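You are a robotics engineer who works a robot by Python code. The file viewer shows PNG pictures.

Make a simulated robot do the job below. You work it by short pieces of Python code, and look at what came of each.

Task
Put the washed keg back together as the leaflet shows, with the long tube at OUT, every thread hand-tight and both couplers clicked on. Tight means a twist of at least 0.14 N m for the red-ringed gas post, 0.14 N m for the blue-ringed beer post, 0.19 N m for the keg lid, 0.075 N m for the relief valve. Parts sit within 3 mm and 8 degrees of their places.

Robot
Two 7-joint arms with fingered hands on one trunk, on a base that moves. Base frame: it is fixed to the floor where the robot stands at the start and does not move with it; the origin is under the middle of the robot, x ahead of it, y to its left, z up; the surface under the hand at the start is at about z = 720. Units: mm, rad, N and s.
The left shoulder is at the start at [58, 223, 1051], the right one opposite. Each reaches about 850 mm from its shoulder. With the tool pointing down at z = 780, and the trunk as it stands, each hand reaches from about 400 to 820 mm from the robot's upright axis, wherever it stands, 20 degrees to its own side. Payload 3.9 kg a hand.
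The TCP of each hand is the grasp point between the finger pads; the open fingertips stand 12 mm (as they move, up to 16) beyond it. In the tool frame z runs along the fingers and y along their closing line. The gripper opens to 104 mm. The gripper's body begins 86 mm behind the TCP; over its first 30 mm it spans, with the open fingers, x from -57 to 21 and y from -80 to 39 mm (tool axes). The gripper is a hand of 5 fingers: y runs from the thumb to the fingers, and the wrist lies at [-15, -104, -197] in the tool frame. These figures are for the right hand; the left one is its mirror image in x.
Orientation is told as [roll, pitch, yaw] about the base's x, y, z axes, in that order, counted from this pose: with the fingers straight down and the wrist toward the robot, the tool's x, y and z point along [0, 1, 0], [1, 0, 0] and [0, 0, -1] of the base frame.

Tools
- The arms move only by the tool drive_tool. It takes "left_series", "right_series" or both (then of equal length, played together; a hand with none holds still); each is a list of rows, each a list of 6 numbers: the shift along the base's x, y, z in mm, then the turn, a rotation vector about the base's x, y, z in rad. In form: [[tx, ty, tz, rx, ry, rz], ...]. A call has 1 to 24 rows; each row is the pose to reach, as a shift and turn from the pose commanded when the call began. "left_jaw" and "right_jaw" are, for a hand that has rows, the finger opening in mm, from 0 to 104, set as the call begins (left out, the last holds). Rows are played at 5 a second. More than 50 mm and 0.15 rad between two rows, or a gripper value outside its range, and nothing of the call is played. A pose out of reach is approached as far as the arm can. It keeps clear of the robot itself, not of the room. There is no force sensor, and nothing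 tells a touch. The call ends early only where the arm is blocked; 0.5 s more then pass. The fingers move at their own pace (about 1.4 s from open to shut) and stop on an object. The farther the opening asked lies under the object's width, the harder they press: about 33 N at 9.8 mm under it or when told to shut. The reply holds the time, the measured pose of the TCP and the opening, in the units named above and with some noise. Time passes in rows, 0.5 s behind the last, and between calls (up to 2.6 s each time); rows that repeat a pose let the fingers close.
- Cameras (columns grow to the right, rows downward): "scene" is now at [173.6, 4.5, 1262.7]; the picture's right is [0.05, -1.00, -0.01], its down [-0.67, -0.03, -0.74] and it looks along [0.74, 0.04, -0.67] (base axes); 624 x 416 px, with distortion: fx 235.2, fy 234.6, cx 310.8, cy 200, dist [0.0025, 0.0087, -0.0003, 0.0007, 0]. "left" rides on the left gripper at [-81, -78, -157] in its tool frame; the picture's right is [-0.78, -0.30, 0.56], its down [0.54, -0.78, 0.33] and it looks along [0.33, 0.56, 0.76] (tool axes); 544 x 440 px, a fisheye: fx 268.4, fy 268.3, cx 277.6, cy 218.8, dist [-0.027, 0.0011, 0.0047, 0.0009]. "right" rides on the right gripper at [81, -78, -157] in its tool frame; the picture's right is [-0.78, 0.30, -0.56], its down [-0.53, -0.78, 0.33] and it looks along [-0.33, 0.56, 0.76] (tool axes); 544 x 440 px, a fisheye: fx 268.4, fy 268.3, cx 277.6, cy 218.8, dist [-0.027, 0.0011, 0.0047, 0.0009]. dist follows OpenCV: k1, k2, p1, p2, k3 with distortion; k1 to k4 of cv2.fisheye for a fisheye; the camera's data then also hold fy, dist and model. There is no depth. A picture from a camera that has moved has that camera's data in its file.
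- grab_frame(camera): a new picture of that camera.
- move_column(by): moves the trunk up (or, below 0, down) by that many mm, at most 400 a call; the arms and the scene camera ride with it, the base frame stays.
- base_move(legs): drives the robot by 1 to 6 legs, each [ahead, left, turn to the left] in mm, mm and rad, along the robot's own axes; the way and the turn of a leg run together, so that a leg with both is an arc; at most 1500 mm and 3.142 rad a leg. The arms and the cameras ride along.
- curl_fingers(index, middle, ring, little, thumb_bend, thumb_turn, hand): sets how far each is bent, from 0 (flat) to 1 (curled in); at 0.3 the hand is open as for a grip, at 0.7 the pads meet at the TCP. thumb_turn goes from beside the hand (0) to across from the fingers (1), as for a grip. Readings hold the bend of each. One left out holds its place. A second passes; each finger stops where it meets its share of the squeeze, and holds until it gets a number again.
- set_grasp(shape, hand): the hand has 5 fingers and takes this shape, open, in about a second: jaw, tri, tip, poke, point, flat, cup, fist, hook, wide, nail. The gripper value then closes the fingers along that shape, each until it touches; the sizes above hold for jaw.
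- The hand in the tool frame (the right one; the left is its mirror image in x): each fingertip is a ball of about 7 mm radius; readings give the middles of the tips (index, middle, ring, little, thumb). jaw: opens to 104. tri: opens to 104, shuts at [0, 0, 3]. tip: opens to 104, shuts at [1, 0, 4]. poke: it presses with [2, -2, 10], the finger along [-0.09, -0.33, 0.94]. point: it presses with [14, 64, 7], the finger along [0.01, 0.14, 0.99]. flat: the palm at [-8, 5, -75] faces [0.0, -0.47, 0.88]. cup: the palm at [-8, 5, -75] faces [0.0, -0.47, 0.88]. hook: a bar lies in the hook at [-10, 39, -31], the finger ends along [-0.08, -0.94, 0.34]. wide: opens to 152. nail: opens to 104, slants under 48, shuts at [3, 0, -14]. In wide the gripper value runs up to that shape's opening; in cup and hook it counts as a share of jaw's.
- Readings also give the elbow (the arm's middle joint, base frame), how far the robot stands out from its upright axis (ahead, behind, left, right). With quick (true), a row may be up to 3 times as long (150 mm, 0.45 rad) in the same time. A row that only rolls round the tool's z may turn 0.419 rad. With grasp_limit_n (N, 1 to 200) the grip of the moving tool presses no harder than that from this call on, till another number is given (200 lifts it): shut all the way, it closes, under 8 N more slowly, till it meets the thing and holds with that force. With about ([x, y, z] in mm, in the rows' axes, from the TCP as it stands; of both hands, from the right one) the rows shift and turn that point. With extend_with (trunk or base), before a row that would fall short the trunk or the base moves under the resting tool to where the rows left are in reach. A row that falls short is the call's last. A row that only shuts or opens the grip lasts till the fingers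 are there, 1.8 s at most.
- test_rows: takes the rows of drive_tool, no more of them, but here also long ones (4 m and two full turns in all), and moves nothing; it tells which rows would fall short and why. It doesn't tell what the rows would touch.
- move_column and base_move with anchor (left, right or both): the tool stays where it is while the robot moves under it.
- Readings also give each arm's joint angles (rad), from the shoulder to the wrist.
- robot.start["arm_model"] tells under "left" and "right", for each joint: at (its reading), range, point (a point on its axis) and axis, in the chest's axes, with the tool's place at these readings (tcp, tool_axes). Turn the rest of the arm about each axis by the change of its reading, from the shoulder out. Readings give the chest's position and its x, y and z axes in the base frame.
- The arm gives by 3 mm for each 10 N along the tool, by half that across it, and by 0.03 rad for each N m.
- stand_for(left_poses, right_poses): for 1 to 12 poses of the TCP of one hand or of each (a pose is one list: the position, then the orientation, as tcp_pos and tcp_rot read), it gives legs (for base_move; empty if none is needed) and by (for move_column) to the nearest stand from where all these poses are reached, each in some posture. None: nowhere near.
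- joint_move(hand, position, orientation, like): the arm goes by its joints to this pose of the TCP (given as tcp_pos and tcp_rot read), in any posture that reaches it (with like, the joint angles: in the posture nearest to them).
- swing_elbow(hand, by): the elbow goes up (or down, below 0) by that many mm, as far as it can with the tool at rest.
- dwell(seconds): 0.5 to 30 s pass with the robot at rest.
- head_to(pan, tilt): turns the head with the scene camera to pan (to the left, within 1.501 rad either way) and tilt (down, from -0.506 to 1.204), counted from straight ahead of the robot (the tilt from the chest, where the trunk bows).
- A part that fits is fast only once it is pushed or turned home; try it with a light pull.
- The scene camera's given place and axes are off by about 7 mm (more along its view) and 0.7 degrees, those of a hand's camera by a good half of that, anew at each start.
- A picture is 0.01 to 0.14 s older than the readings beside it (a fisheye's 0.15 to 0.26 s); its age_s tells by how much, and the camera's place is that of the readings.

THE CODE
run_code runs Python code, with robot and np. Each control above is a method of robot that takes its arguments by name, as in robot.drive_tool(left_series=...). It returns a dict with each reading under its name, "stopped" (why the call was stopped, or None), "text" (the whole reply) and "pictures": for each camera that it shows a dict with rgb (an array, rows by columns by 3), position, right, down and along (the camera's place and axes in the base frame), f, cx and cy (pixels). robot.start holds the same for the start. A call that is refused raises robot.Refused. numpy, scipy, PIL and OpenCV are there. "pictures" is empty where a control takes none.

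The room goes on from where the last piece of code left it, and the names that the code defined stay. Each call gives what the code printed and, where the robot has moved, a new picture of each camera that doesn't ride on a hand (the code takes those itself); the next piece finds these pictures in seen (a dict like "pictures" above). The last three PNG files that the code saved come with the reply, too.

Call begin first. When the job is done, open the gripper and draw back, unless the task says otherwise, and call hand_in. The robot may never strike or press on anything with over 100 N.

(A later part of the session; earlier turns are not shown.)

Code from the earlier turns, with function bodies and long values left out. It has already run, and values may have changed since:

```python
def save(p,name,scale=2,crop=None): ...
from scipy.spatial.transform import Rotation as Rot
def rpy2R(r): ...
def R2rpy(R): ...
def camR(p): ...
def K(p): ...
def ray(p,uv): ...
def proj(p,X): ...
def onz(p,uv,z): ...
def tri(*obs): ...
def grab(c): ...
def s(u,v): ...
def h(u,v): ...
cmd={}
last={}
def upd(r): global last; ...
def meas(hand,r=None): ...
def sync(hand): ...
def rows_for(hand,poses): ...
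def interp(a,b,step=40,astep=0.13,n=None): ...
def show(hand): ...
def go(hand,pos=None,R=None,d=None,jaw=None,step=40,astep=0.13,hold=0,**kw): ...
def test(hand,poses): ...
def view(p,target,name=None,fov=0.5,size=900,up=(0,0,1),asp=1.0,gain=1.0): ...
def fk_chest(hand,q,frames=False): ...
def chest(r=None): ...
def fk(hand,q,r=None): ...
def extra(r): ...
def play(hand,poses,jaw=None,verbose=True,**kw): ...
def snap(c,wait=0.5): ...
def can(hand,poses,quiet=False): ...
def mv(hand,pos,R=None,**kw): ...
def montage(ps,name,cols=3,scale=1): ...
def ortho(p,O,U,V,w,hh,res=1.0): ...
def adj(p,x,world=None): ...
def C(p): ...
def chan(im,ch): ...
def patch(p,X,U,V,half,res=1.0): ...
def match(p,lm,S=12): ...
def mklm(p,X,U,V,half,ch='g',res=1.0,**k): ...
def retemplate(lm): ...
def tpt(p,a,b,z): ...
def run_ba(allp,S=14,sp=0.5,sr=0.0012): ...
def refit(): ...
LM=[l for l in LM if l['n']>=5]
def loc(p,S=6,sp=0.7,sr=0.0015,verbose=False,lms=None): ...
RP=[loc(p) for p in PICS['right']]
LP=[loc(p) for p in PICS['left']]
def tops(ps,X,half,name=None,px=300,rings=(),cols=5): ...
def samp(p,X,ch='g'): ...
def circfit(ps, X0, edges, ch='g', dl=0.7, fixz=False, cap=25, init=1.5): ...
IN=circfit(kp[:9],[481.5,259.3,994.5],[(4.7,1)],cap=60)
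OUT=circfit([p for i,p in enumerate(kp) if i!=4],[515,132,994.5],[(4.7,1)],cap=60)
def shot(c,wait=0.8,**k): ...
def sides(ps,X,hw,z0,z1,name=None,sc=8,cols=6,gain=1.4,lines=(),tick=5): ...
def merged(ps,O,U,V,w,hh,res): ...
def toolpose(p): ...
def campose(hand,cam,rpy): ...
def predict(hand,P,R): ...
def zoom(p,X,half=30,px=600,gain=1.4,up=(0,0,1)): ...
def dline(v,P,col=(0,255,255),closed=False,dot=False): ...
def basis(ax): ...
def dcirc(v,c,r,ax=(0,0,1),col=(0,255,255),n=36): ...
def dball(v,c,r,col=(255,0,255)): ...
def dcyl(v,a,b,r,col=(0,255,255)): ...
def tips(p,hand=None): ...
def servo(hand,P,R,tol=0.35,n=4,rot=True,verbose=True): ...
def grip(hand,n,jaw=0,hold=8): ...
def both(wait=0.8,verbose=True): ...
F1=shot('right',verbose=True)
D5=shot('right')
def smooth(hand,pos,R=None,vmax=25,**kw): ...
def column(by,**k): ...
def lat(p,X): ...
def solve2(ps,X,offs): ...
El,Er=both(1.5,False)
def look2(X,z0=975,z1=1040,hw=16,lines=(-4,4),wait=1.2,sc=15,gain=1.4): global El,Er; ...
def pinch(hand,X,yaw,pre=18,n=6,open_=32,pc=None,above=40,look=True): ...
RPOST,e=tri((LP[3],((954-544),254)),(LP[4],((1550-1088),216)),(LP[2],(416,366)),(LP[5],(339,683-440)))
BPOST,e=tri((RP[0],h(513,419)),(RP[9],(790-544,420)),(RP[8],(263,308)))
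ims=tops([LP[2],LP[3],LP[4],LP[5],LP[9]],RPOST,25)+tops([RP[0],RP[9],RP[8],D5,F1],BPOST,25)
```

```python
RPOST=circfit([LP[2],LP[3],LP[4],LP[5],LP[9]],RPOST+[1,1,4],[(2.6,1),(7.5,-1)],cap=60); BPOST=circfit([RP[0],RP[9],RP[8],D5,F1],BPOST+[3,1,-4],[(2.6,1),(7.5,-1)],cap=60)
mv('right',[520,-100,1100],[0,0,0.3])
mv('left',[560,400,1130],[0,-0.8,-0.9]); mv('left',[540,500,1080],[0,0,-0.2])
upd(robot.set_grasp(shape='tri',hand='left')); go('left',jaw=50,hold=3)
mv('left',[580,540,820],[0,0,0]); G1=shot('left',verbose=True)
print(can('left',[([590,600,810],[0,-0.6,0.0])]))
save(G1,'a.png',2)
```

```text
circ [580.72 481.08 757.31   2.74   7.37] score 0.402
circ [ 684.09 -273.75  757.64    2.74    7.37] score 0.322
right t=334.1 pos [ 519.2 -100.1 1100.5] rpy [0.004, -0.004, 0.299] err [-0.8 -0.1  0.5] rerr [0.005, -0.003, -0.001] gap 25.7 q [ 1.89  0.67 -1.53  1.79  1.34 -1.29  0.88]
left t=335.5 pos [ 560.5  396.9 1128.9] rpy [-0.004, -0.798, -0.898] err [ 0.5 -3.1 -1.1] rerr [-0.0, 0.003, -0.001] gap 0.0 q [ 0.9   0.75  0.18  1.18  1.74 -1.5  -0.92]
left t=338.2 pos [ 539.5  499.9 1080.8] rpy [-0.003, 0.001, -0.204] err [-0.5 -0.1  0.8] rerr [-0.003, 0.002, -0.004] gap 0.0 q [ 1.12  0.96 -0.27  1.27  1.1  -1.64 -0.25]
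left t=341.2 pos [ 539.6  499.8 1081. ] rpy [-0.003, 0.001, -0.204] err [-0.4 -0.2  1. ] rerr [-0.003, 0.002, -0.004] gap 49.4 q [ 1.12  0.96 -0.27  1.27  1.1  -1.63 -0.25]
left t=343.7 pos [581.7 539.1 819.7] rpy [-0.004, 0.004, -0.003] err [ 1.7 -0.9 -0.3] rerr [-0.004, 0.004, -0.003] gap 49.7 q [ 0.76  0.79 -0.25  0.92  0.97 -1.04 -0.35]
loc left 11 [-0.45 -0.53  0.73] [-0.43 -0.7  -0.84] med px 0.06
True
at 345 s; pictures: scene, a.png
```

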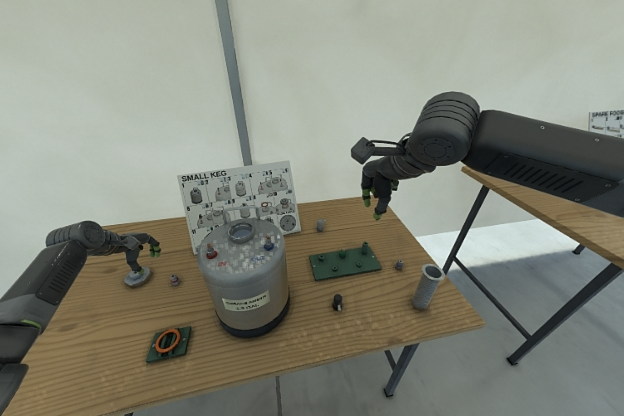

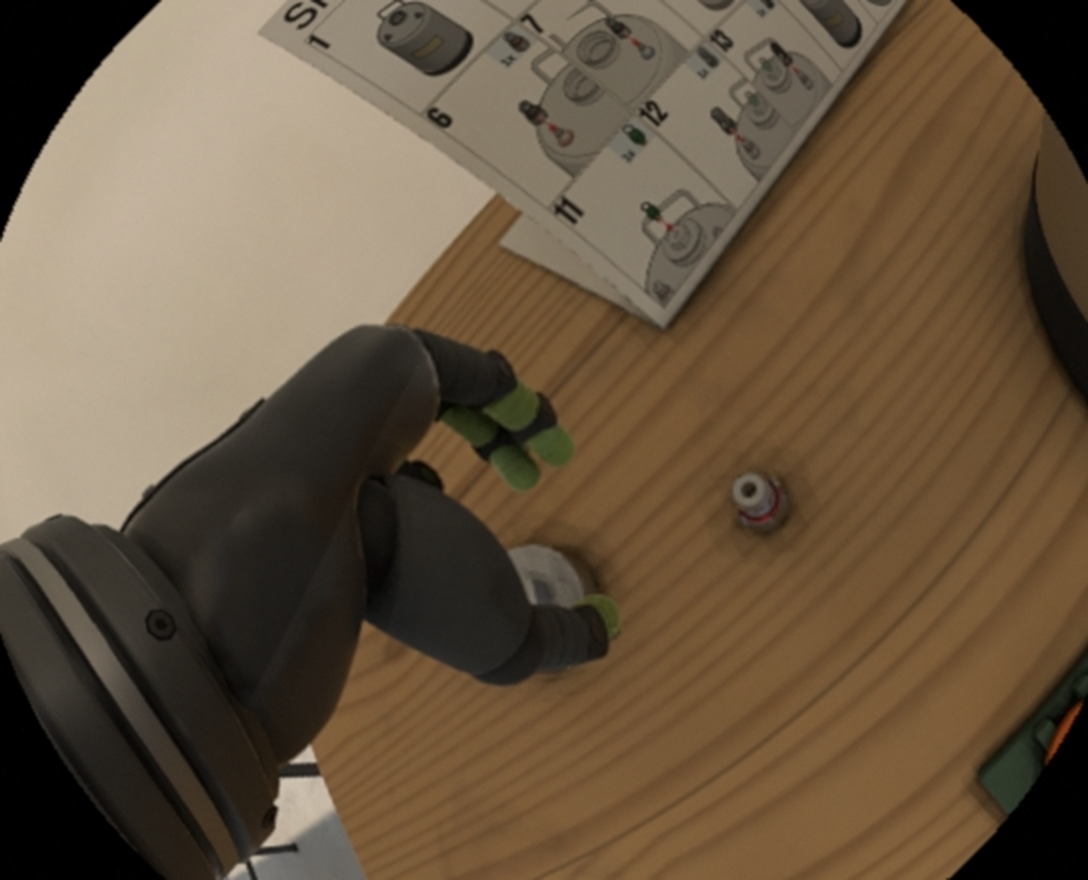

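```python
mv('left',[600,640,850],[0,-0.5,0]); mv('left',[600,670,825],[0,-1.0,-0.1]); G2=shot('left',verbose=True); print(last['left_elbow'])
LID=np.array([593,614.3,753])
LID=circfit([LP[2],LP[3],LP[4],G2],LID,[(4.5,1)],cap=60)
ims=sides([G2,G1],RPOST,18,712,772,sc=14,gain=1.6,lines=(-7.5,7.5)); montage(ims,'a.png',2)
sides([G2],LID,48,705,775,'b.png',sc=12,gain=1.6,cols=1)
save(G2,'c.png',2)
```

```text
left t=346.0 pos [601.1 636.9 850.7] rpy [-0.003, -0.501, -0.004] err [ 1.1 -3.1  0.7] rerr [-0.003, -0.001, -0.005] gap 49.7 q [ 0.74  0.78  0.11  0.59  1.48 -0.76 -1.17]
left hand would fall short: row 1 (row 1: the arm is stretched; short by 25.0 mm and 0.332 rad; the last pose is in reach with the trunk moved by -200.0 mm; with extend_with the robot looks for a place from which the rows are in reach)
Traceback (most recent call last):
  File "code60", line 2, in <module>
    mv('left',[600,640,850],[0,-0.5,0]); mv('left',[600,670,825],[0,-1.0,-0.1]); G2=shot('left',verbose=True); print(last['left_elbow'])
                                         ~~^^^^^^^^^^^^^^^^^^^^^^^^^^^^^^^^^^^^
  File "code11", line 10, in mv
    if not can(hand,[(pos,R)]): raise RuntimeError('not reachable')
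                                ^^^^^^^^^^^^^^^^^^^^^^^^^^^^^^^^^^^
RuntimeError: not reachable
at 346 s; pictures: scene
```

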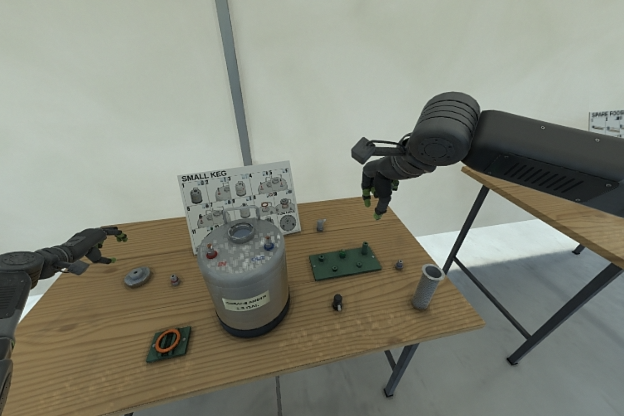

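```python
G2=shot('left',verbose=True)
mv('left',[560,560,850],[0,-0.7,0]); mv('left',[555,545,830],[0,-1.05,0]); G3=shot('left',verbose=True); print(last['left_elbow'])
LID=np.array([593,614.3,753])
LID=circfit([LP[2],LP[3],LP[4]],LID,[(4.5,1)],cap=60)
ims=sides([G3,G2,G1],RPOST,18,712,772,sc=14,gain=1.6,lines=(-7.5,7.5)); montage(ims,'a.png',3)
sides([G3,G2],LID,48,700,785,'b.png',sc=8,gain=1.6,cols=2)
montage([G2,G3],'c.png',2,1.5)
```

```text
loc left 37 [-0.38  1.22  0.84] [-0.69  0.22 -0.13] med px 0.052
left t=347.9 pos [560.3 559.8 850.3] rpy [0.001, -0.699, -0.005] err [ 0.3 -0.2  0.3] rerr [0.001, 0.001, -0.004] gap 49.7 q [ 0.21  0.7   0.28  1.23  1.56 -0.52 -1.  ]
left t=348.9 pos [557.  544.5 830.7] rpy [0.003, -1.051, -0.002] err [ 2.  -0.5  0.7] rerr [0.001, -0.001, 0.001] gap 49.7 q [ 0.29  0.38  0.64  1.05  1.99 -0.76 -1.83]
loc left 50 [1.94 1.32 1.16] [-0.24  1.61  0.8 ] med px 0.062
[111.5, 357.3, 882.0]
circ [591.65 613.87 754.15   4.68] score 0.447
at 350 s; pictures: scene, a.png, b.png, c.png
```

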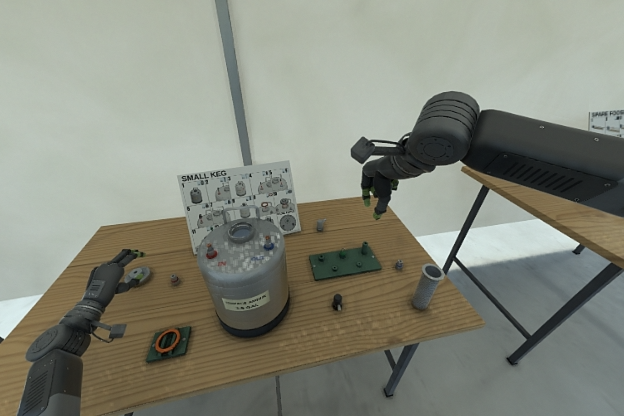

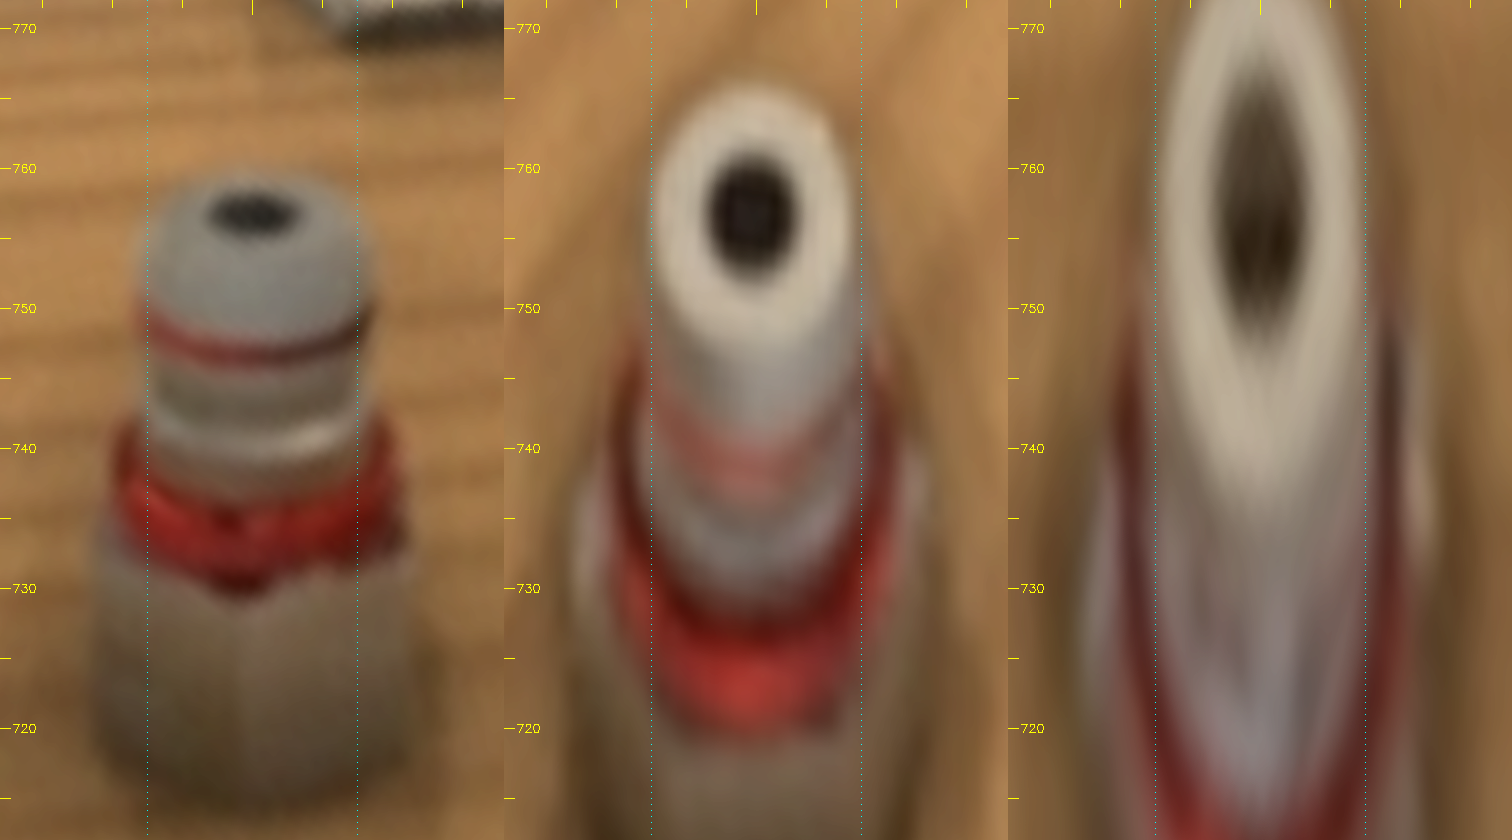

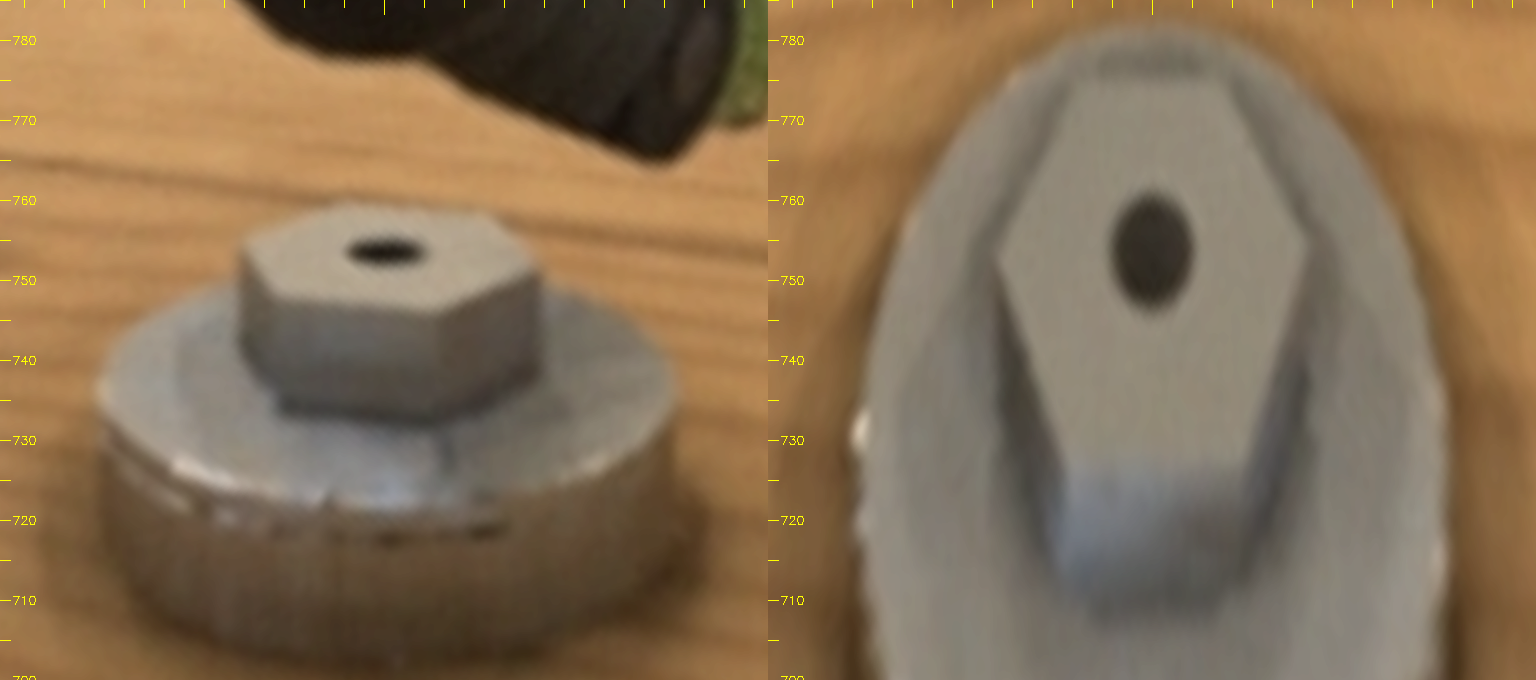

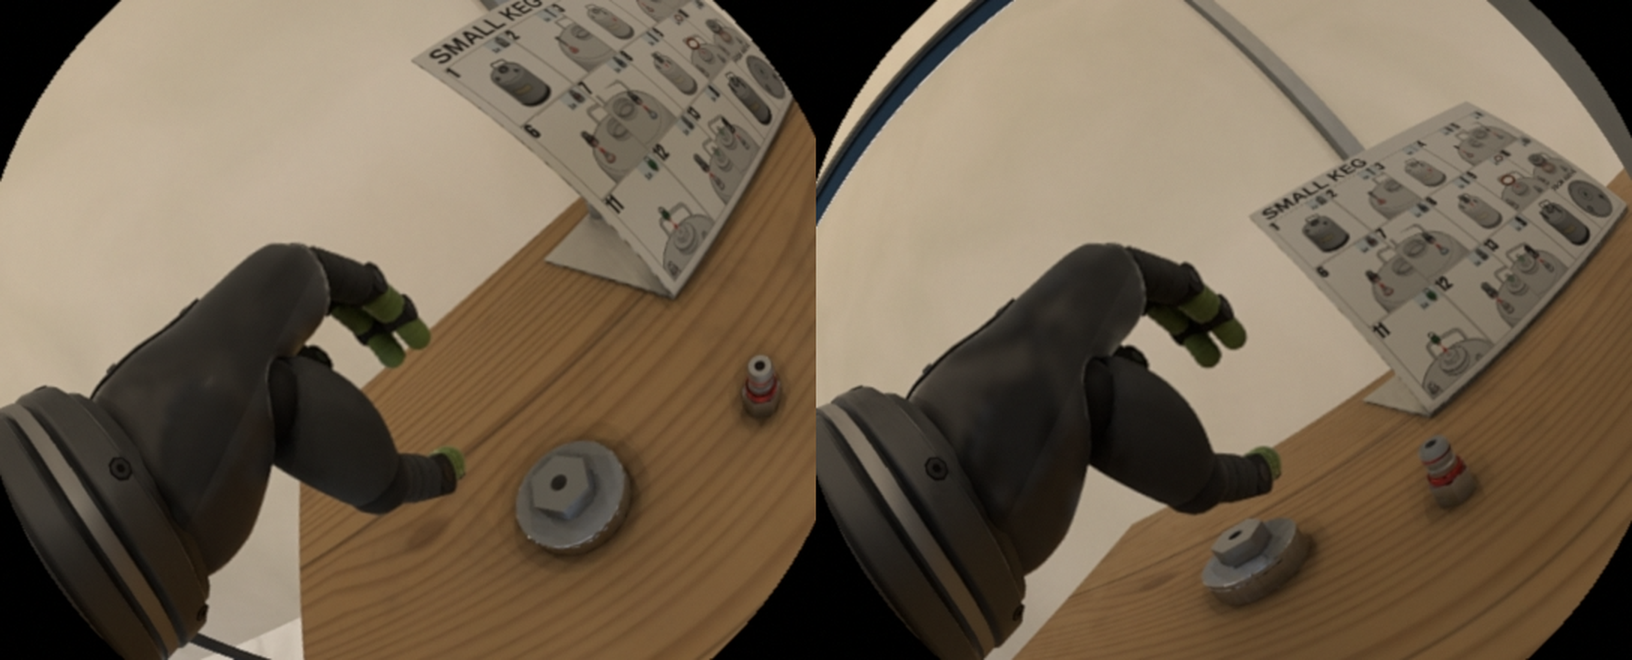

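```python
RPOST=circfit([G1,G2,G3,LP[3],LP[4]],RPOST,[(3,1)],cap=60)
mv('left',[570,520,860],[0,-0.5,-0.2]); mv('left',[RPOST[0],RPOST[1],790],[0,0,-0.54],jaw=34,step=25)
a=shot('left',verbose=True); P,R=toolpose(a); print(P,last['left_fingertips'])
v=zoom(a,P-[0,0,15],45,900,gain=1.6)
for t in tips(a)[[0,1,4]]: dball(v,t,7)
def dhex(v,c,af,ang,col=(0,255,0)):
    r=af/2/np.cos(np.pi/6); A=ang+np.arange(7)*np.pi/3; pts=np.array(c)+r*np.c_[np.cos(A),np.sin(A),0*A]
    dline(v,np.vstack([np.linspace(pts[i],pts[i+1],8) for i in range(6)]),col,dot=True)
dhex(v,np.r_[RPOST[:2],735],22,np.radians(179)); dhex(v,np.r_[RPOST[:2],720.5],22,np.radians(179)); dcirc(v,RPOST,3)
montage([v],'a.png',1)
```

```text
circ [581.05 481.15 756.49   3.13] score 0.545
left t=351.3 pos [571.1 518.6 860. ] rpy [0.002, -0.495, -0.206] err [ 1.1 -1.4  0. ] rerr [0.003, 0.005, -0.005] gap 49.7 q [ 0.35  0.84  0.06  1.22  1.5  -0.72 -0.82]
left t=352.8 pos [582.3 482.1 789.2] rpy [-0.006, 0.0, -0.546] err [ 1.25  0.95 -0.8 ] rerr [-0.005, 0.003, -0.006] gap 33.8 q [ 0.87  0.72 -0.36  0.7   1.29 -1.14 -1.02]
loc left 39 [-0.46  0.3   0.4 ] [-0.67 -0.13 -1.13] med px 0.057
[581.79 480.47 789.9 ] [[-9.3, 23.8, 4.3], [8.8, 23.9, 3.9], [24.4, -6.9, -55.3], [36.9, -8.1, -61.6], [-0.1, -23.2, 3.0]]
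at 354 s; pictures: scene, a.png
```

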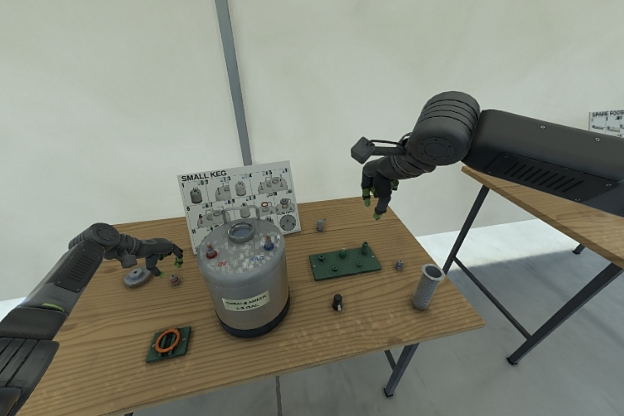

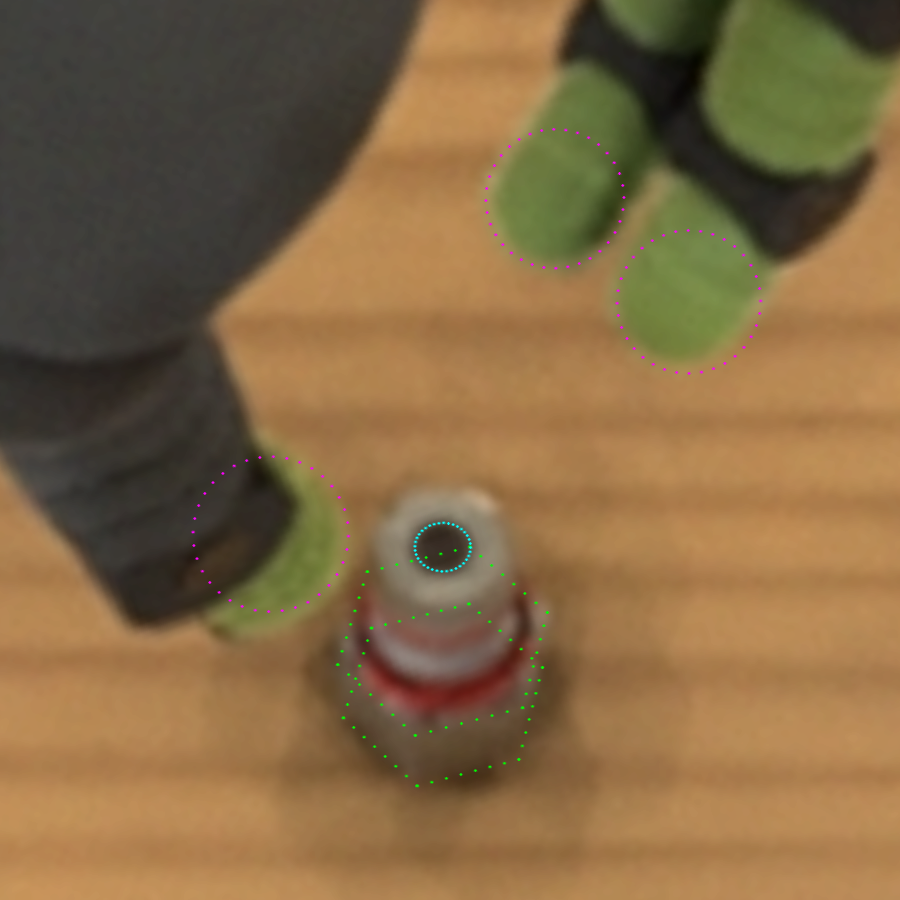

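```python
PCL=np.array([-0.2,0,3.7])
a=pinch('left',np.r_[RPOST[:2],731],-0.54,pre=28,open_=36,pc=PCL,above=35)
grip('left',12); b=shot('left')
go('left',d=[0,0,8],step=3); c_=shot('left'); print(last['left_finger_gap'],last['left_fingertips'])
montage([zoom(p,toolpose(p)[0],32,560,gain=1.8) for p in (a,b,c_)],'a.png',3)
```

```text
servo 0 nlm 29 e [-0.71  0.63  0.26] er [ 0.56 -2.27  6.72]
servo 1 nlm 29 e [-0.07 -0.6  -0.06] er [ 0.67 -1.59  7.28]
servo 2 nlm 29 e [-0.24  0.63 -0.22] er [ 0.64 -1.59  6.97]
servo 3 nlm 29 e [ 0.91 -0.29 -0.5 ] er [ 0.62 -2.32  6.74]
gap 15.4 [[-9.6, 13.7, 4.7], [8.4, 14.9, 3.6], [25.4, -6.2, -64.9], [37.7, -4.5, -69.5], [0.2, -16.9, 2.1]] [0.65, 0.64, 1.0, 1.0, 0.63, 1.0]
left t=367.9 pos [580.9 481.7 742.6] rpy [0.001, 0.004, -0.546] err [ 0.79 -0.91  0.65] rerr [0.003, 0.003, -0.006] gap 15.5 q [ 0.9   0.65 -0.35  0.49  1.29 -1.07 -1.18]
15.5 [[-9.6, 13.7, 4.7], [8.4, 14.9, 3.6], [25.0, -5.1, -64.9], [36.5, -4.7, -70.9], [1.3, -17.1, 3.4]]
at 369 s; pictures: scene, a.png
```

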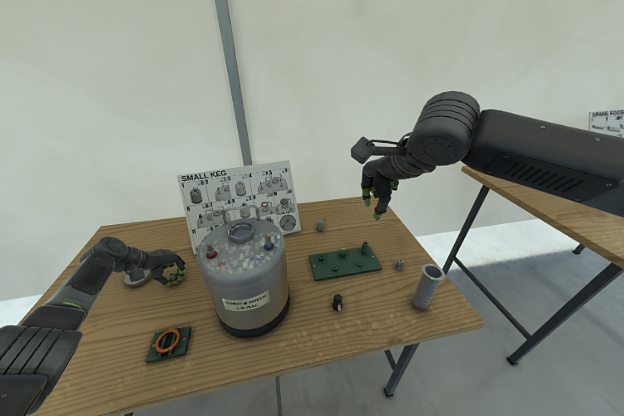

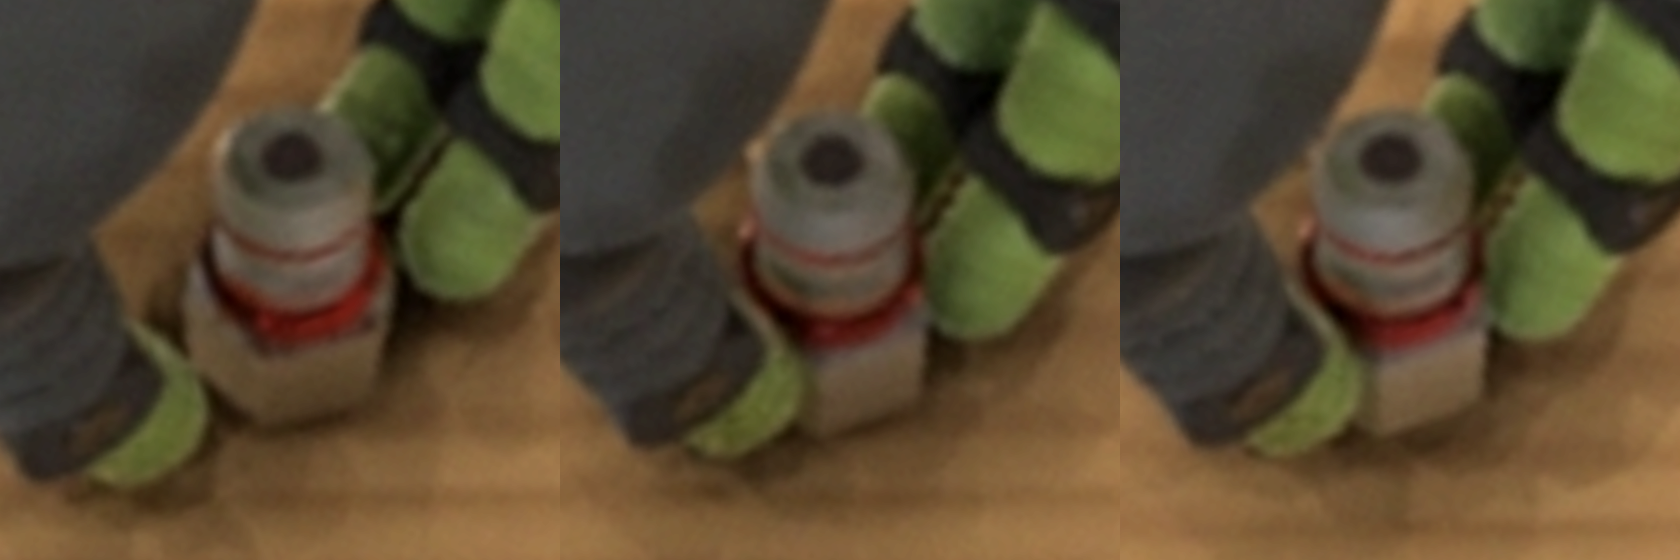

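```python
upd(robot.set_grasp(shape='fist',hand='right'))
OBS_R_IN=campose('right',[445,15,1075],[0,-1.25,1.25]); print(OBS_R_IN[0])
mv('right',[540,0,1120],[0,-0.7,0.8]); mv('right',*OBS_R_IN,step=25)
smooth('left',[560,470,1080],[0,0,-0.6],vmax=35); smooth('left',[483.5,258.5,1075],[0,0,-0.7],vmax=35); smooth('left',[483.5,258.5,1034],[0,0,-0.7],vmax=12)
def look(X,work,z0=975,z1=1060,hw=22,lines=(-11,-8,0,8,11),wait=1.0,sc=11,gain=1.4,zh=32):
    global El,Er
    El,Er=both(wait,False); w=El if work=='left' else Er; o=Er if work=='left' else El
    P,R=toolpose(w); print('tool',P,np.round(R2rpy(R),3).tolist(),'gap',last[work+'_finger_gap'],'nlm',w['nlm'],o['nlm'])
    ims=sides([o,w],X,hw,z0,z1,sc=sc,lines=lines,gain=gain); H,W=ims[0].shape[:2]
    z=view(w,P+[0,0,-5],fov=2*np.arctan(zh*W/H/193),size=W,asp=H/W+1e-6,gain=gain)['rgb'][:H]; montage(ims+[z],'b.png',3)
look(IN,'left'); montage([El,Er],'a.png',2,1.5)
```

```text
[ 573.92  157.61 1097.03]
right t=372.3 pos [ 539.6    1.  1121.4] rpy [0.003, -0.695, 0.801] err [-0.4  1.   1.4] rerr [-0.002, 0.005, 0.003] gap 0.0 q [ 1.6   0.75 -1.44  1.94  0.77 -0.52  0.86]
right t=374.1 pos [ 573.8  158.4 1096.4] rpy [0.006, -1.248, 1.243] err [-0.12  0.79 -0.63] rerr [-0.001, 0.002, -0.001] gap 0.0 q [ 1.26  0.27 -1.35  1.26  0.48  0.43  0.79]
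left t=378.5 pos [ 559.7  468.5 1080.4] rpy [-0.002, 0.0, -0.6] err [-0.3 -1.5  0.4] rerr [-0.002, 0.001, 0.0] gap 13.6 q [ 1.28  0.88 -0.4   1.04  1.26 -1.68 -0.65]
left t=381.1 pos [ 483.9  255.6 1075. ] rpy [-0.001, 0.001, -0.699] err [ 0.4 -2.9  0. ] rerr [-0.0, 0.001, 0.001] gap 13.8 q [ 1.05  0.8  -0.39  1.83  1.3  -1.71 -0.02]
left t=382.8 pos [ 484.1  256.3 1034.5] rpy [-0.001, 0.001, -0.699] err [ 0.6 -2.2  0.5] rerr [-0.0, 0.001, 0.001] gap 13.8 q [ 0.93  0.82 -0.39  1.86  1.27 -1.62 -0.05]
tool [ 484.21  257.06 1034.24] [-0.001, -0.0, -0.7] gap 13.8 nlm 8 24
at 384 s; pictures: scene, b.png, a.png
```

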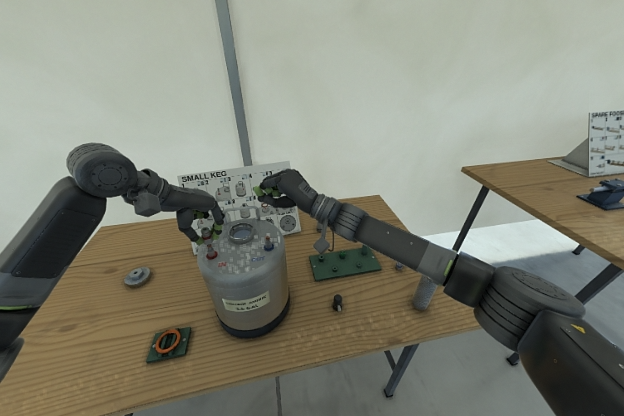

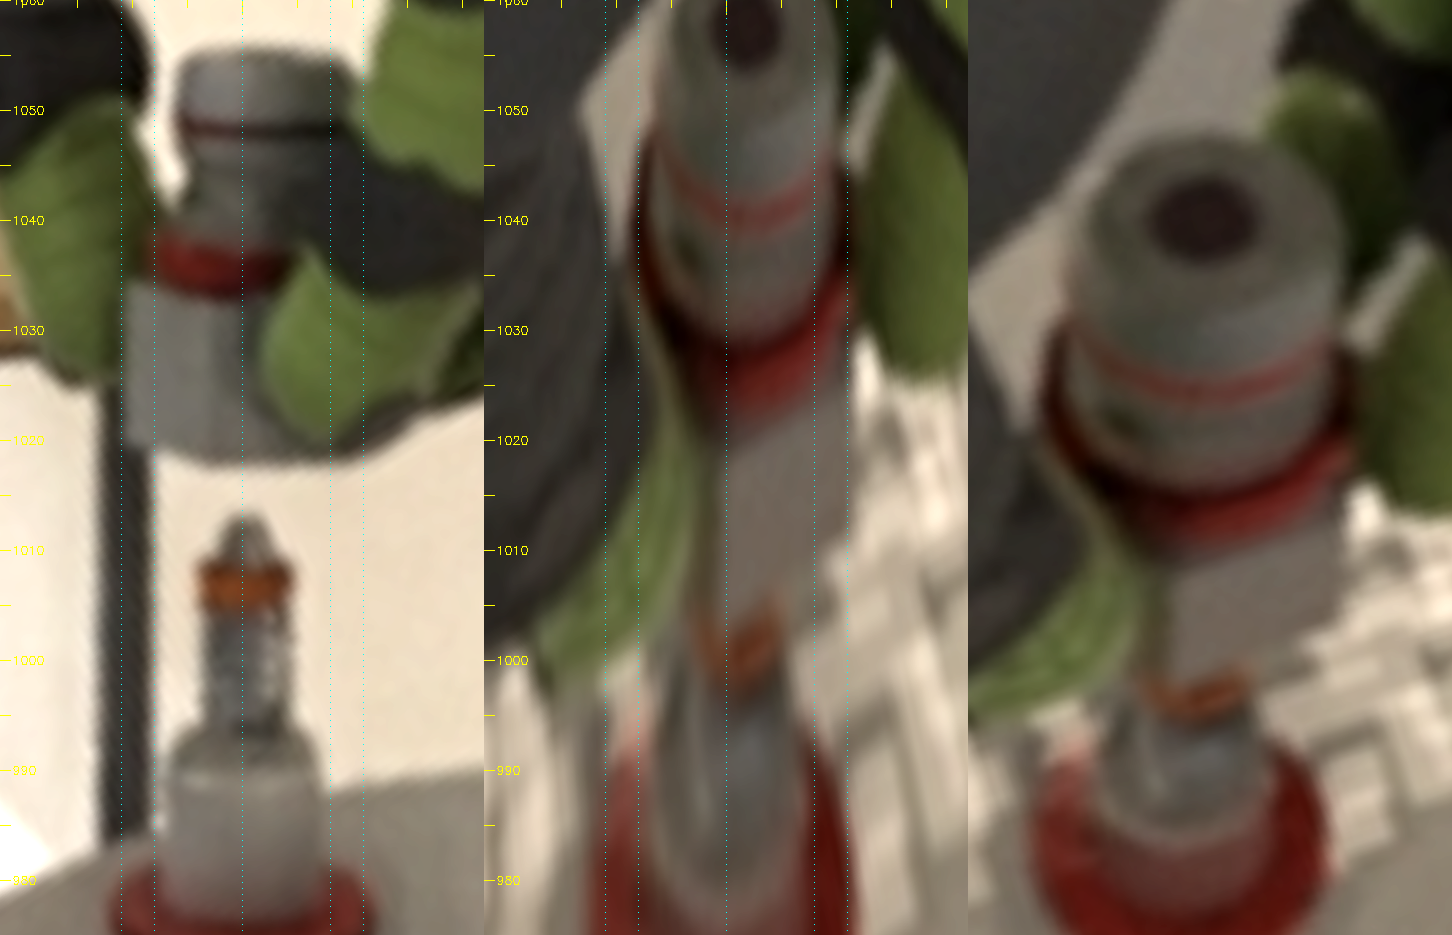

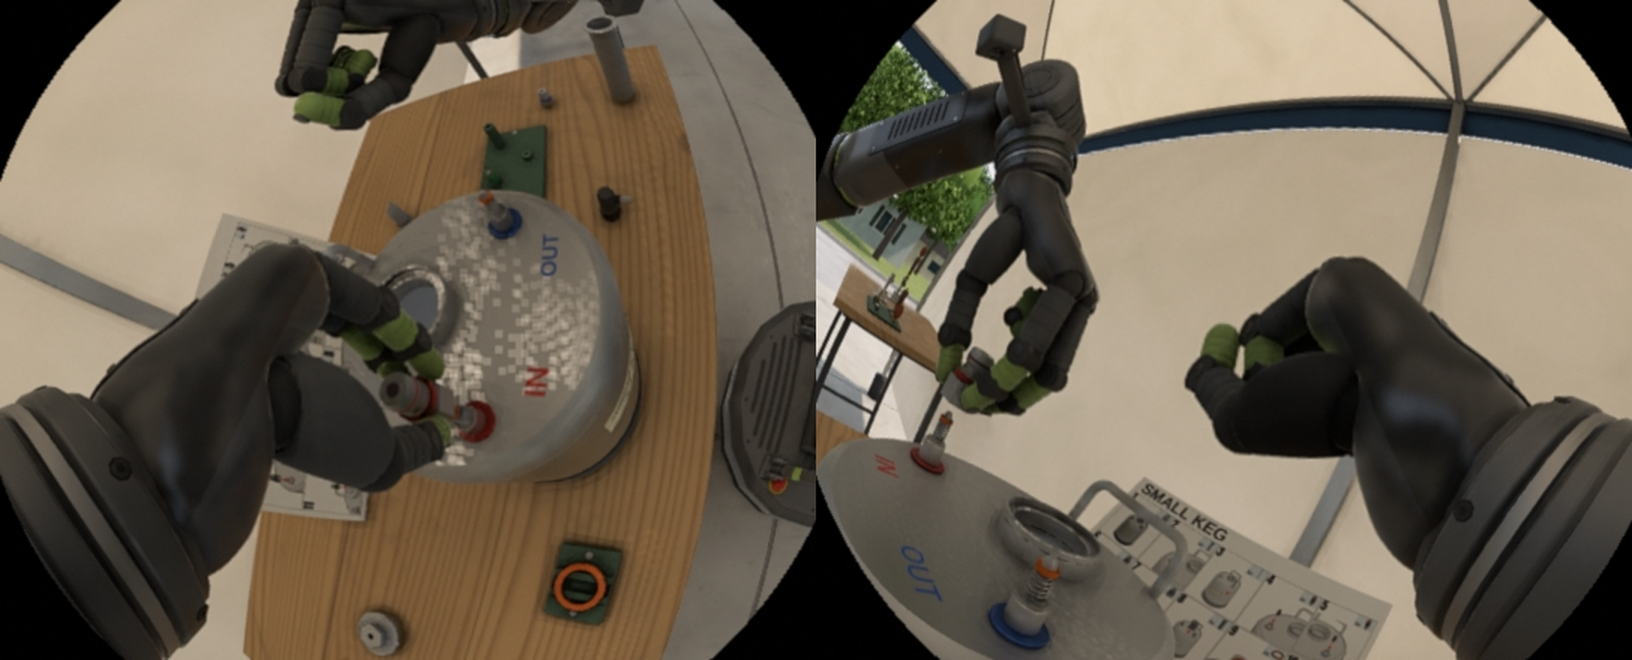

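```python
e=solve2([Er,El],IN,[2.1,1.7]); print(e)
go('left',d=np.r_[-e,0],hold=1,verbose=False); go('left',d=[0,0,-12],step=2.5)
look(IN,'left',z1=1050)
```

```text
[ 1.89 -1.5 ]
left t=385.6 pos [ 482.3  258.9 1022.9] rpy [0.001, 0.0, -0.702] err [ 0.69 -1.1   0.9 ] rerr [0.001, -0.001, -0.002] gap 13.5 q [ 0.89  0.84 -0.38  1.87  1.26 -1.6  -0.06]
tool [ 482.1   258.91 1022.6 ] [-0.001, -0.0, -0.7] gap 13.5 nlm 10 23
at 387 s; pictures: scene, b.png
```

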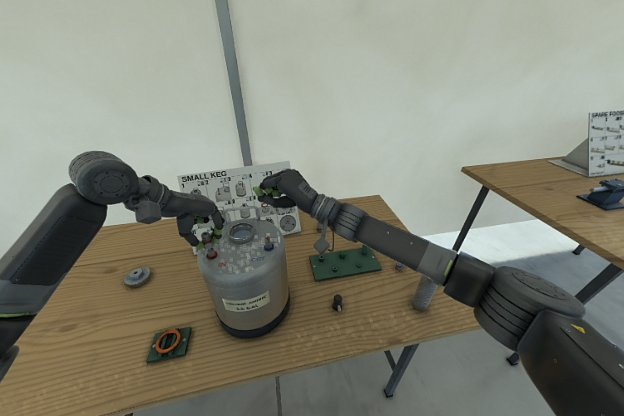

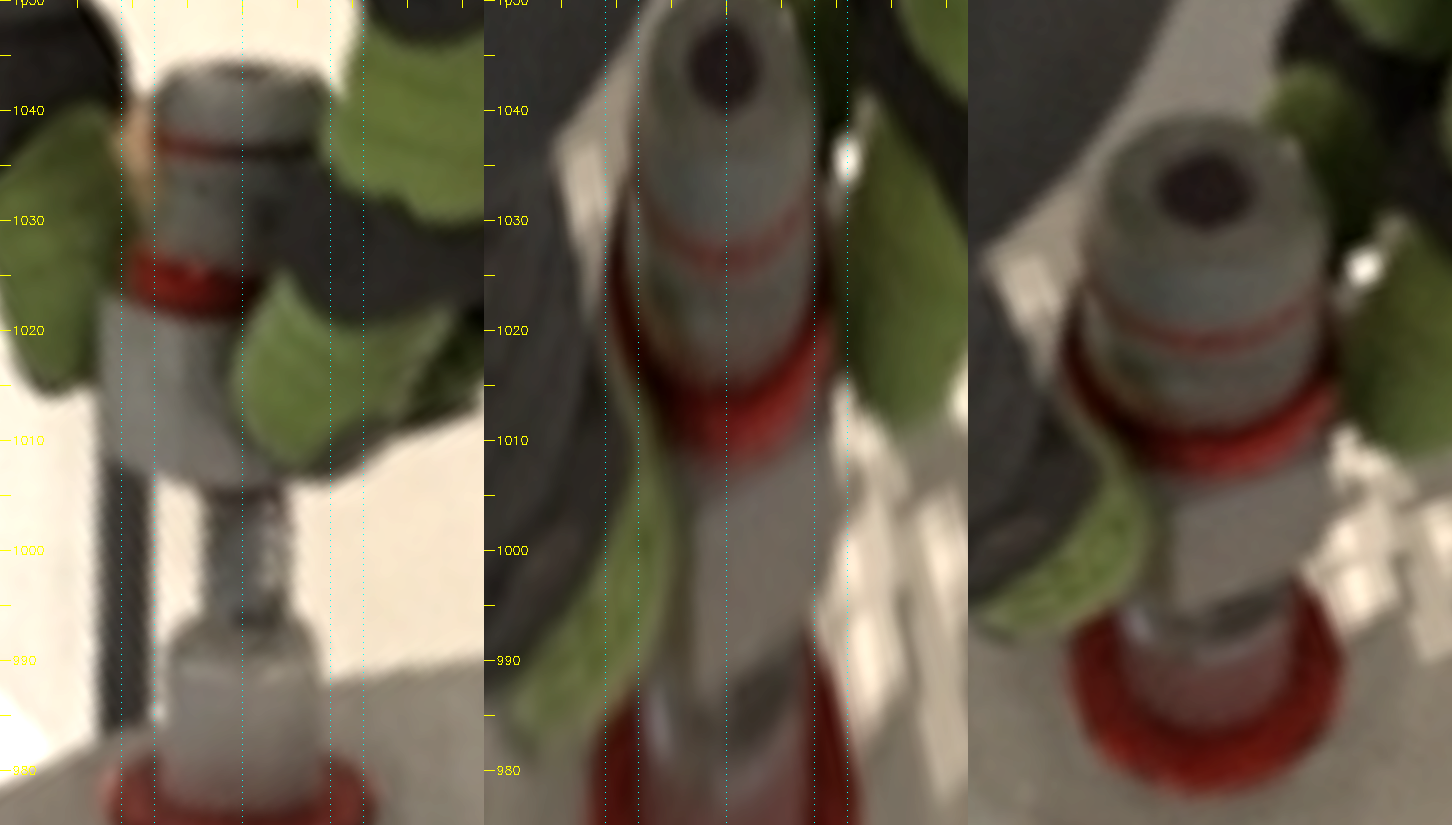

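```python
def descend(hand,total,step=2.0,thr=1.3,track=None):
    p=shot(hand,0.5); P0,_=toolpose(p); e0=P0-cmd[hand][0]; done=0
    while done<total-1e-6:
        d=min(step,total-done); go(hand,d=[0,0,-d],step=1.5,verbose=False); done+=d
        p=shot(hand,0.5); P,R=toolpose(p); e=P-cmd[hand][0]-e0
        s_=''
        if track: s_=track(p)
        print(f'down {done:.1f} tool',P,'lag',e,'read',round(meas(hand)[0][2]-cmd[hand][0][2],1),s_)
        if e[2]>thr: print('contact'); break
    return p
def holeintool(p,zt,r=3.1,guess=(0,0)):
    # centre of a dark hole, assumed at height zt of the tool frame
    P,R=toolpose(p); X=P+R@np.r_[guess,zt]
    import io,contextlib
    with contextlib.redirect_stdout(io.StringIO()): X=circfit([p],X,[(r,1)],fixz=True,cap=40)
    return np.round((X-P)@R,2)
tr=lambda p: holeintool(p,-21.0)
print(tr(El))
go('left',d=[0,0,-10],step=2.5,verbose=False)
descend('left',18,2,track=tr)
look(IN,'left',z0=970,z1=1035)
```

```text
[  0.57   0.15 -21.  ]
down 2.0 tool [ 481.89  258.69 1010.47] lag [0.21 0.   0.47] read 0.1 [  0.34   0.32 -21.  ]
down 4.0 tool [ 482.11  258.68 1008.23] lag [ 0.42 -0.01  0.23] read 1.8 [  0.35   0.34 -21.  ]
down 6.0 tool [ 482.29  258.72 1006.65] lag [0.6  0.03 0.65] read 1.3 [  0.35   0.35 -21.  ]
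down 8.0 tool [ 481.95  258.5  1003.85] lag [ 0.26 -0.19 -0.15] read -0.8 [  0.35   0.35 -21.  ]
down 10.0 tool [ 481.95  258.62 1002.54] lag [ 0.26 -0.07  0.55] read 0.5 [  0.58  -0.74 -21.  ]
down 12.0 tool [ 481.83  258.58 1000.16] lag [ 0.15 -0.11  0.16] read 0.5 [  0.53  -0.68 -21.  ]
down 14.0 tool [482.04 258.44 998.52] lag [ 0.35 -0.25  0.53] read -0.5 [  0.68  -0.43 -21.  ]
down 16.0 tool [481.92 258.44 997.64] lag [ 0.24 -0.25  1.65] read 1.6 [  1.42   0.05 -21.  ]
contact
tool [481.93 258.28 997.68] [-0.001, -0.002, -0.701] gap 14.4 nlm 11 23
at 399 s; pictures: scene, b.png
```

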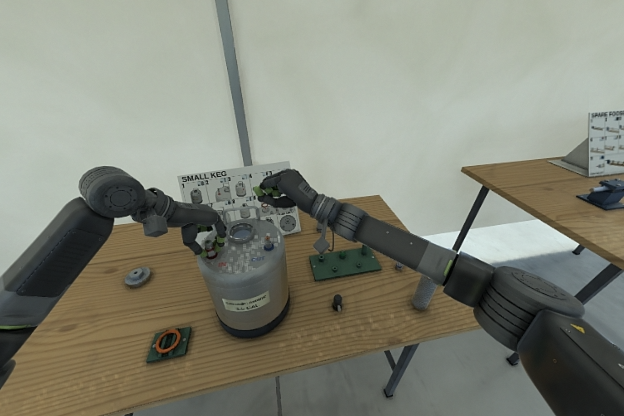

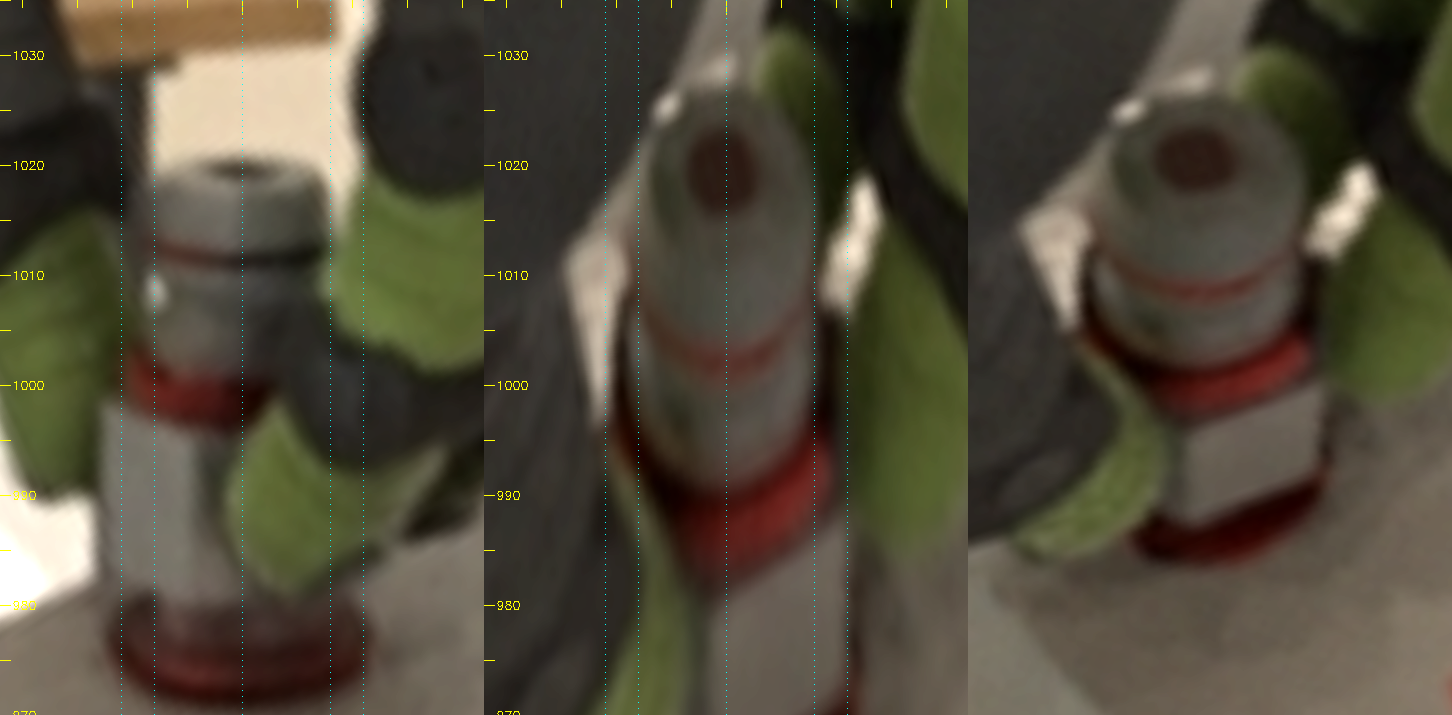

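```python
def Rz(a): return Rot.from_rotvec([0,0,a]).as_matrix()
def turn_poses(hand,dyaw,off=(0,0,0),dz=0,astep=0.12):
    p0,Ra=cmd[hand]; c=p0+Ra@np.array(off,float); n=max(1,int(np.ceil(abs(dyaw)/astep)))
    return [(c+Rz(dyaw*t)@(p0-c)+[0,0,dz*t],Rz(dyaw*t)@Ra) for t in np.arange(1,n+1)/n]
def yawof(hand): return R2rpy(cmd[hand][1])[2]
for d in (-1.0,-1.3,-1.6,1.0,1.3,1.6,2.0):
    print(d,can('left',turn_poses('left',d,astep=0.2)))
print([l for l in last['text'].split('\n') if 'allow' in l])
```

```text
-1.0 True
-1.3 True
-1.6 True
1.0 True
1.3 True
1.6 True
2.0 True
[]
at 399 s; pictures: scene
```

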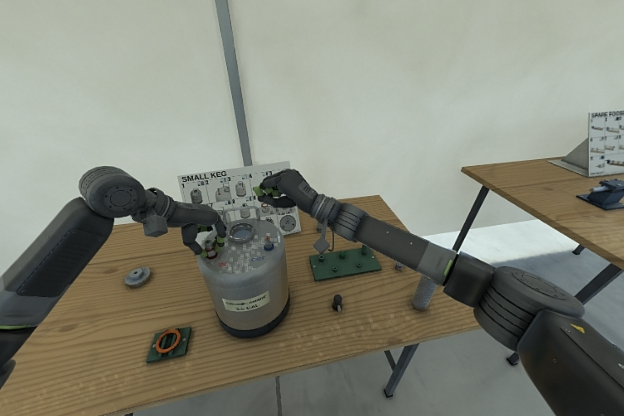

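```python
def kegcheck(p):
    out=[]
    for l in LM:
        if l['kind']=='keg':
            uv=match(p,l,6)
            out.append(None if uv is None else np.round((onz(p,uv,l['X'][2])-l['X'])[:2],2).tolist())
    return out
LMF=[l for l in LM if l['kind']!='keg']
def shot(c,wait=0.8,**k): return loc(snap(c,wait),lms=LMF,**k)
log=[]
def state(hand,X,off=(0,0,0)):
    a,b=both(0.5,False); w,o=(a,b) if hand=='left' else (b,a); P,R=toolpose(w); Pc,Rc=cmd[hand]
    print('yaw',round(yawof(hand),2),'tool-X',P+R@off-X,'cam-cmd',P-Pc,'rot',Rot.from_matrix(R@Rc.T).as_rotvec()*1000,'nlm',w['nlm'],'keg',kegcheck(w),kegcheck(o),'\n   gap',last[hand+'_finger_gap'],[last[hand+'_fingertips'][i] for i in (0,1,4)])
    log.append((w,o)); return w,o
def strip(log,X,z0,z1,hw=20,sc=8,name='b.png',zh=28,lines=(-8,0,8)):
    A=[sides([o],X,hw,z0,z1,sc=sc,lines=lines)[0] for w,o in log]; H,W=A[0].shape[:2]
    B=[view(w,toolpose(w)[0]+[0,0,4],fov=2*np.arctan(zh*W/H/193),size=W,asp=H/W+1e-6,gain=1.5)['rgb'][:H] for w,o in log]
    montage(A+B,name,len(A))
state('left',IN)
for k in range(2):
    play('left',turn_poses('left',-np.pi/6,(0.3,0.3,0),dz=-0.2,astep=0.09),verbose=False); state('left',IN)
strip(log,IN,970,1030,sc=10)
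```

```text
yaw -0.7 tool-X [-0.56 -0.42  6.7 ] cam-cmd [ 0.12 -1.34  1.57] rot [-2.88 -1.46 -0.98] nlm 9 keg [[-0.37, 0.57], [-0.19, 0.33]] [[1.68, -1.21], [1.62, -0.53]] 
   gap 14.4 [[-8.7, 13.3, 3.7], [10.0, 13.4, 3.6], [0.4, -14.9, 3.2]]
yaw -1.22 tool-X [-1.1  -0.43  6.48] cam-cmd [-0.46 -1.56  1.55] rot [-3.68 -2.68 -5.  ] nlm 16 keg [[-0.53, 0.28], [-0.5, 0.18]] [[1.72, -1.18], [1.63, -0.55]] 
   gap 14.6 [[-8.7, 13.3, 3.7], [7.8, 14.0, 3.9], [1.7, -16.5, 2.5]]
yaw -1.75 tool-X [-1.34 -0.07  5.99] cam-cmd [-0.84 -1.37  1.26] rot [-3.85  2.56 -5.68] nlm 15 keg [[-0.41, 0.32], [-0.28, 0.68]] [[1.61, -1.27], [1.64, -0.55]] 
   gap 14.6 [[-8.7, 13.3, 3.7], [7.8, 14.0, 3.9], [0.0, -16.0, 3.0]]
at 404 s; pictures: scene, b.png
```

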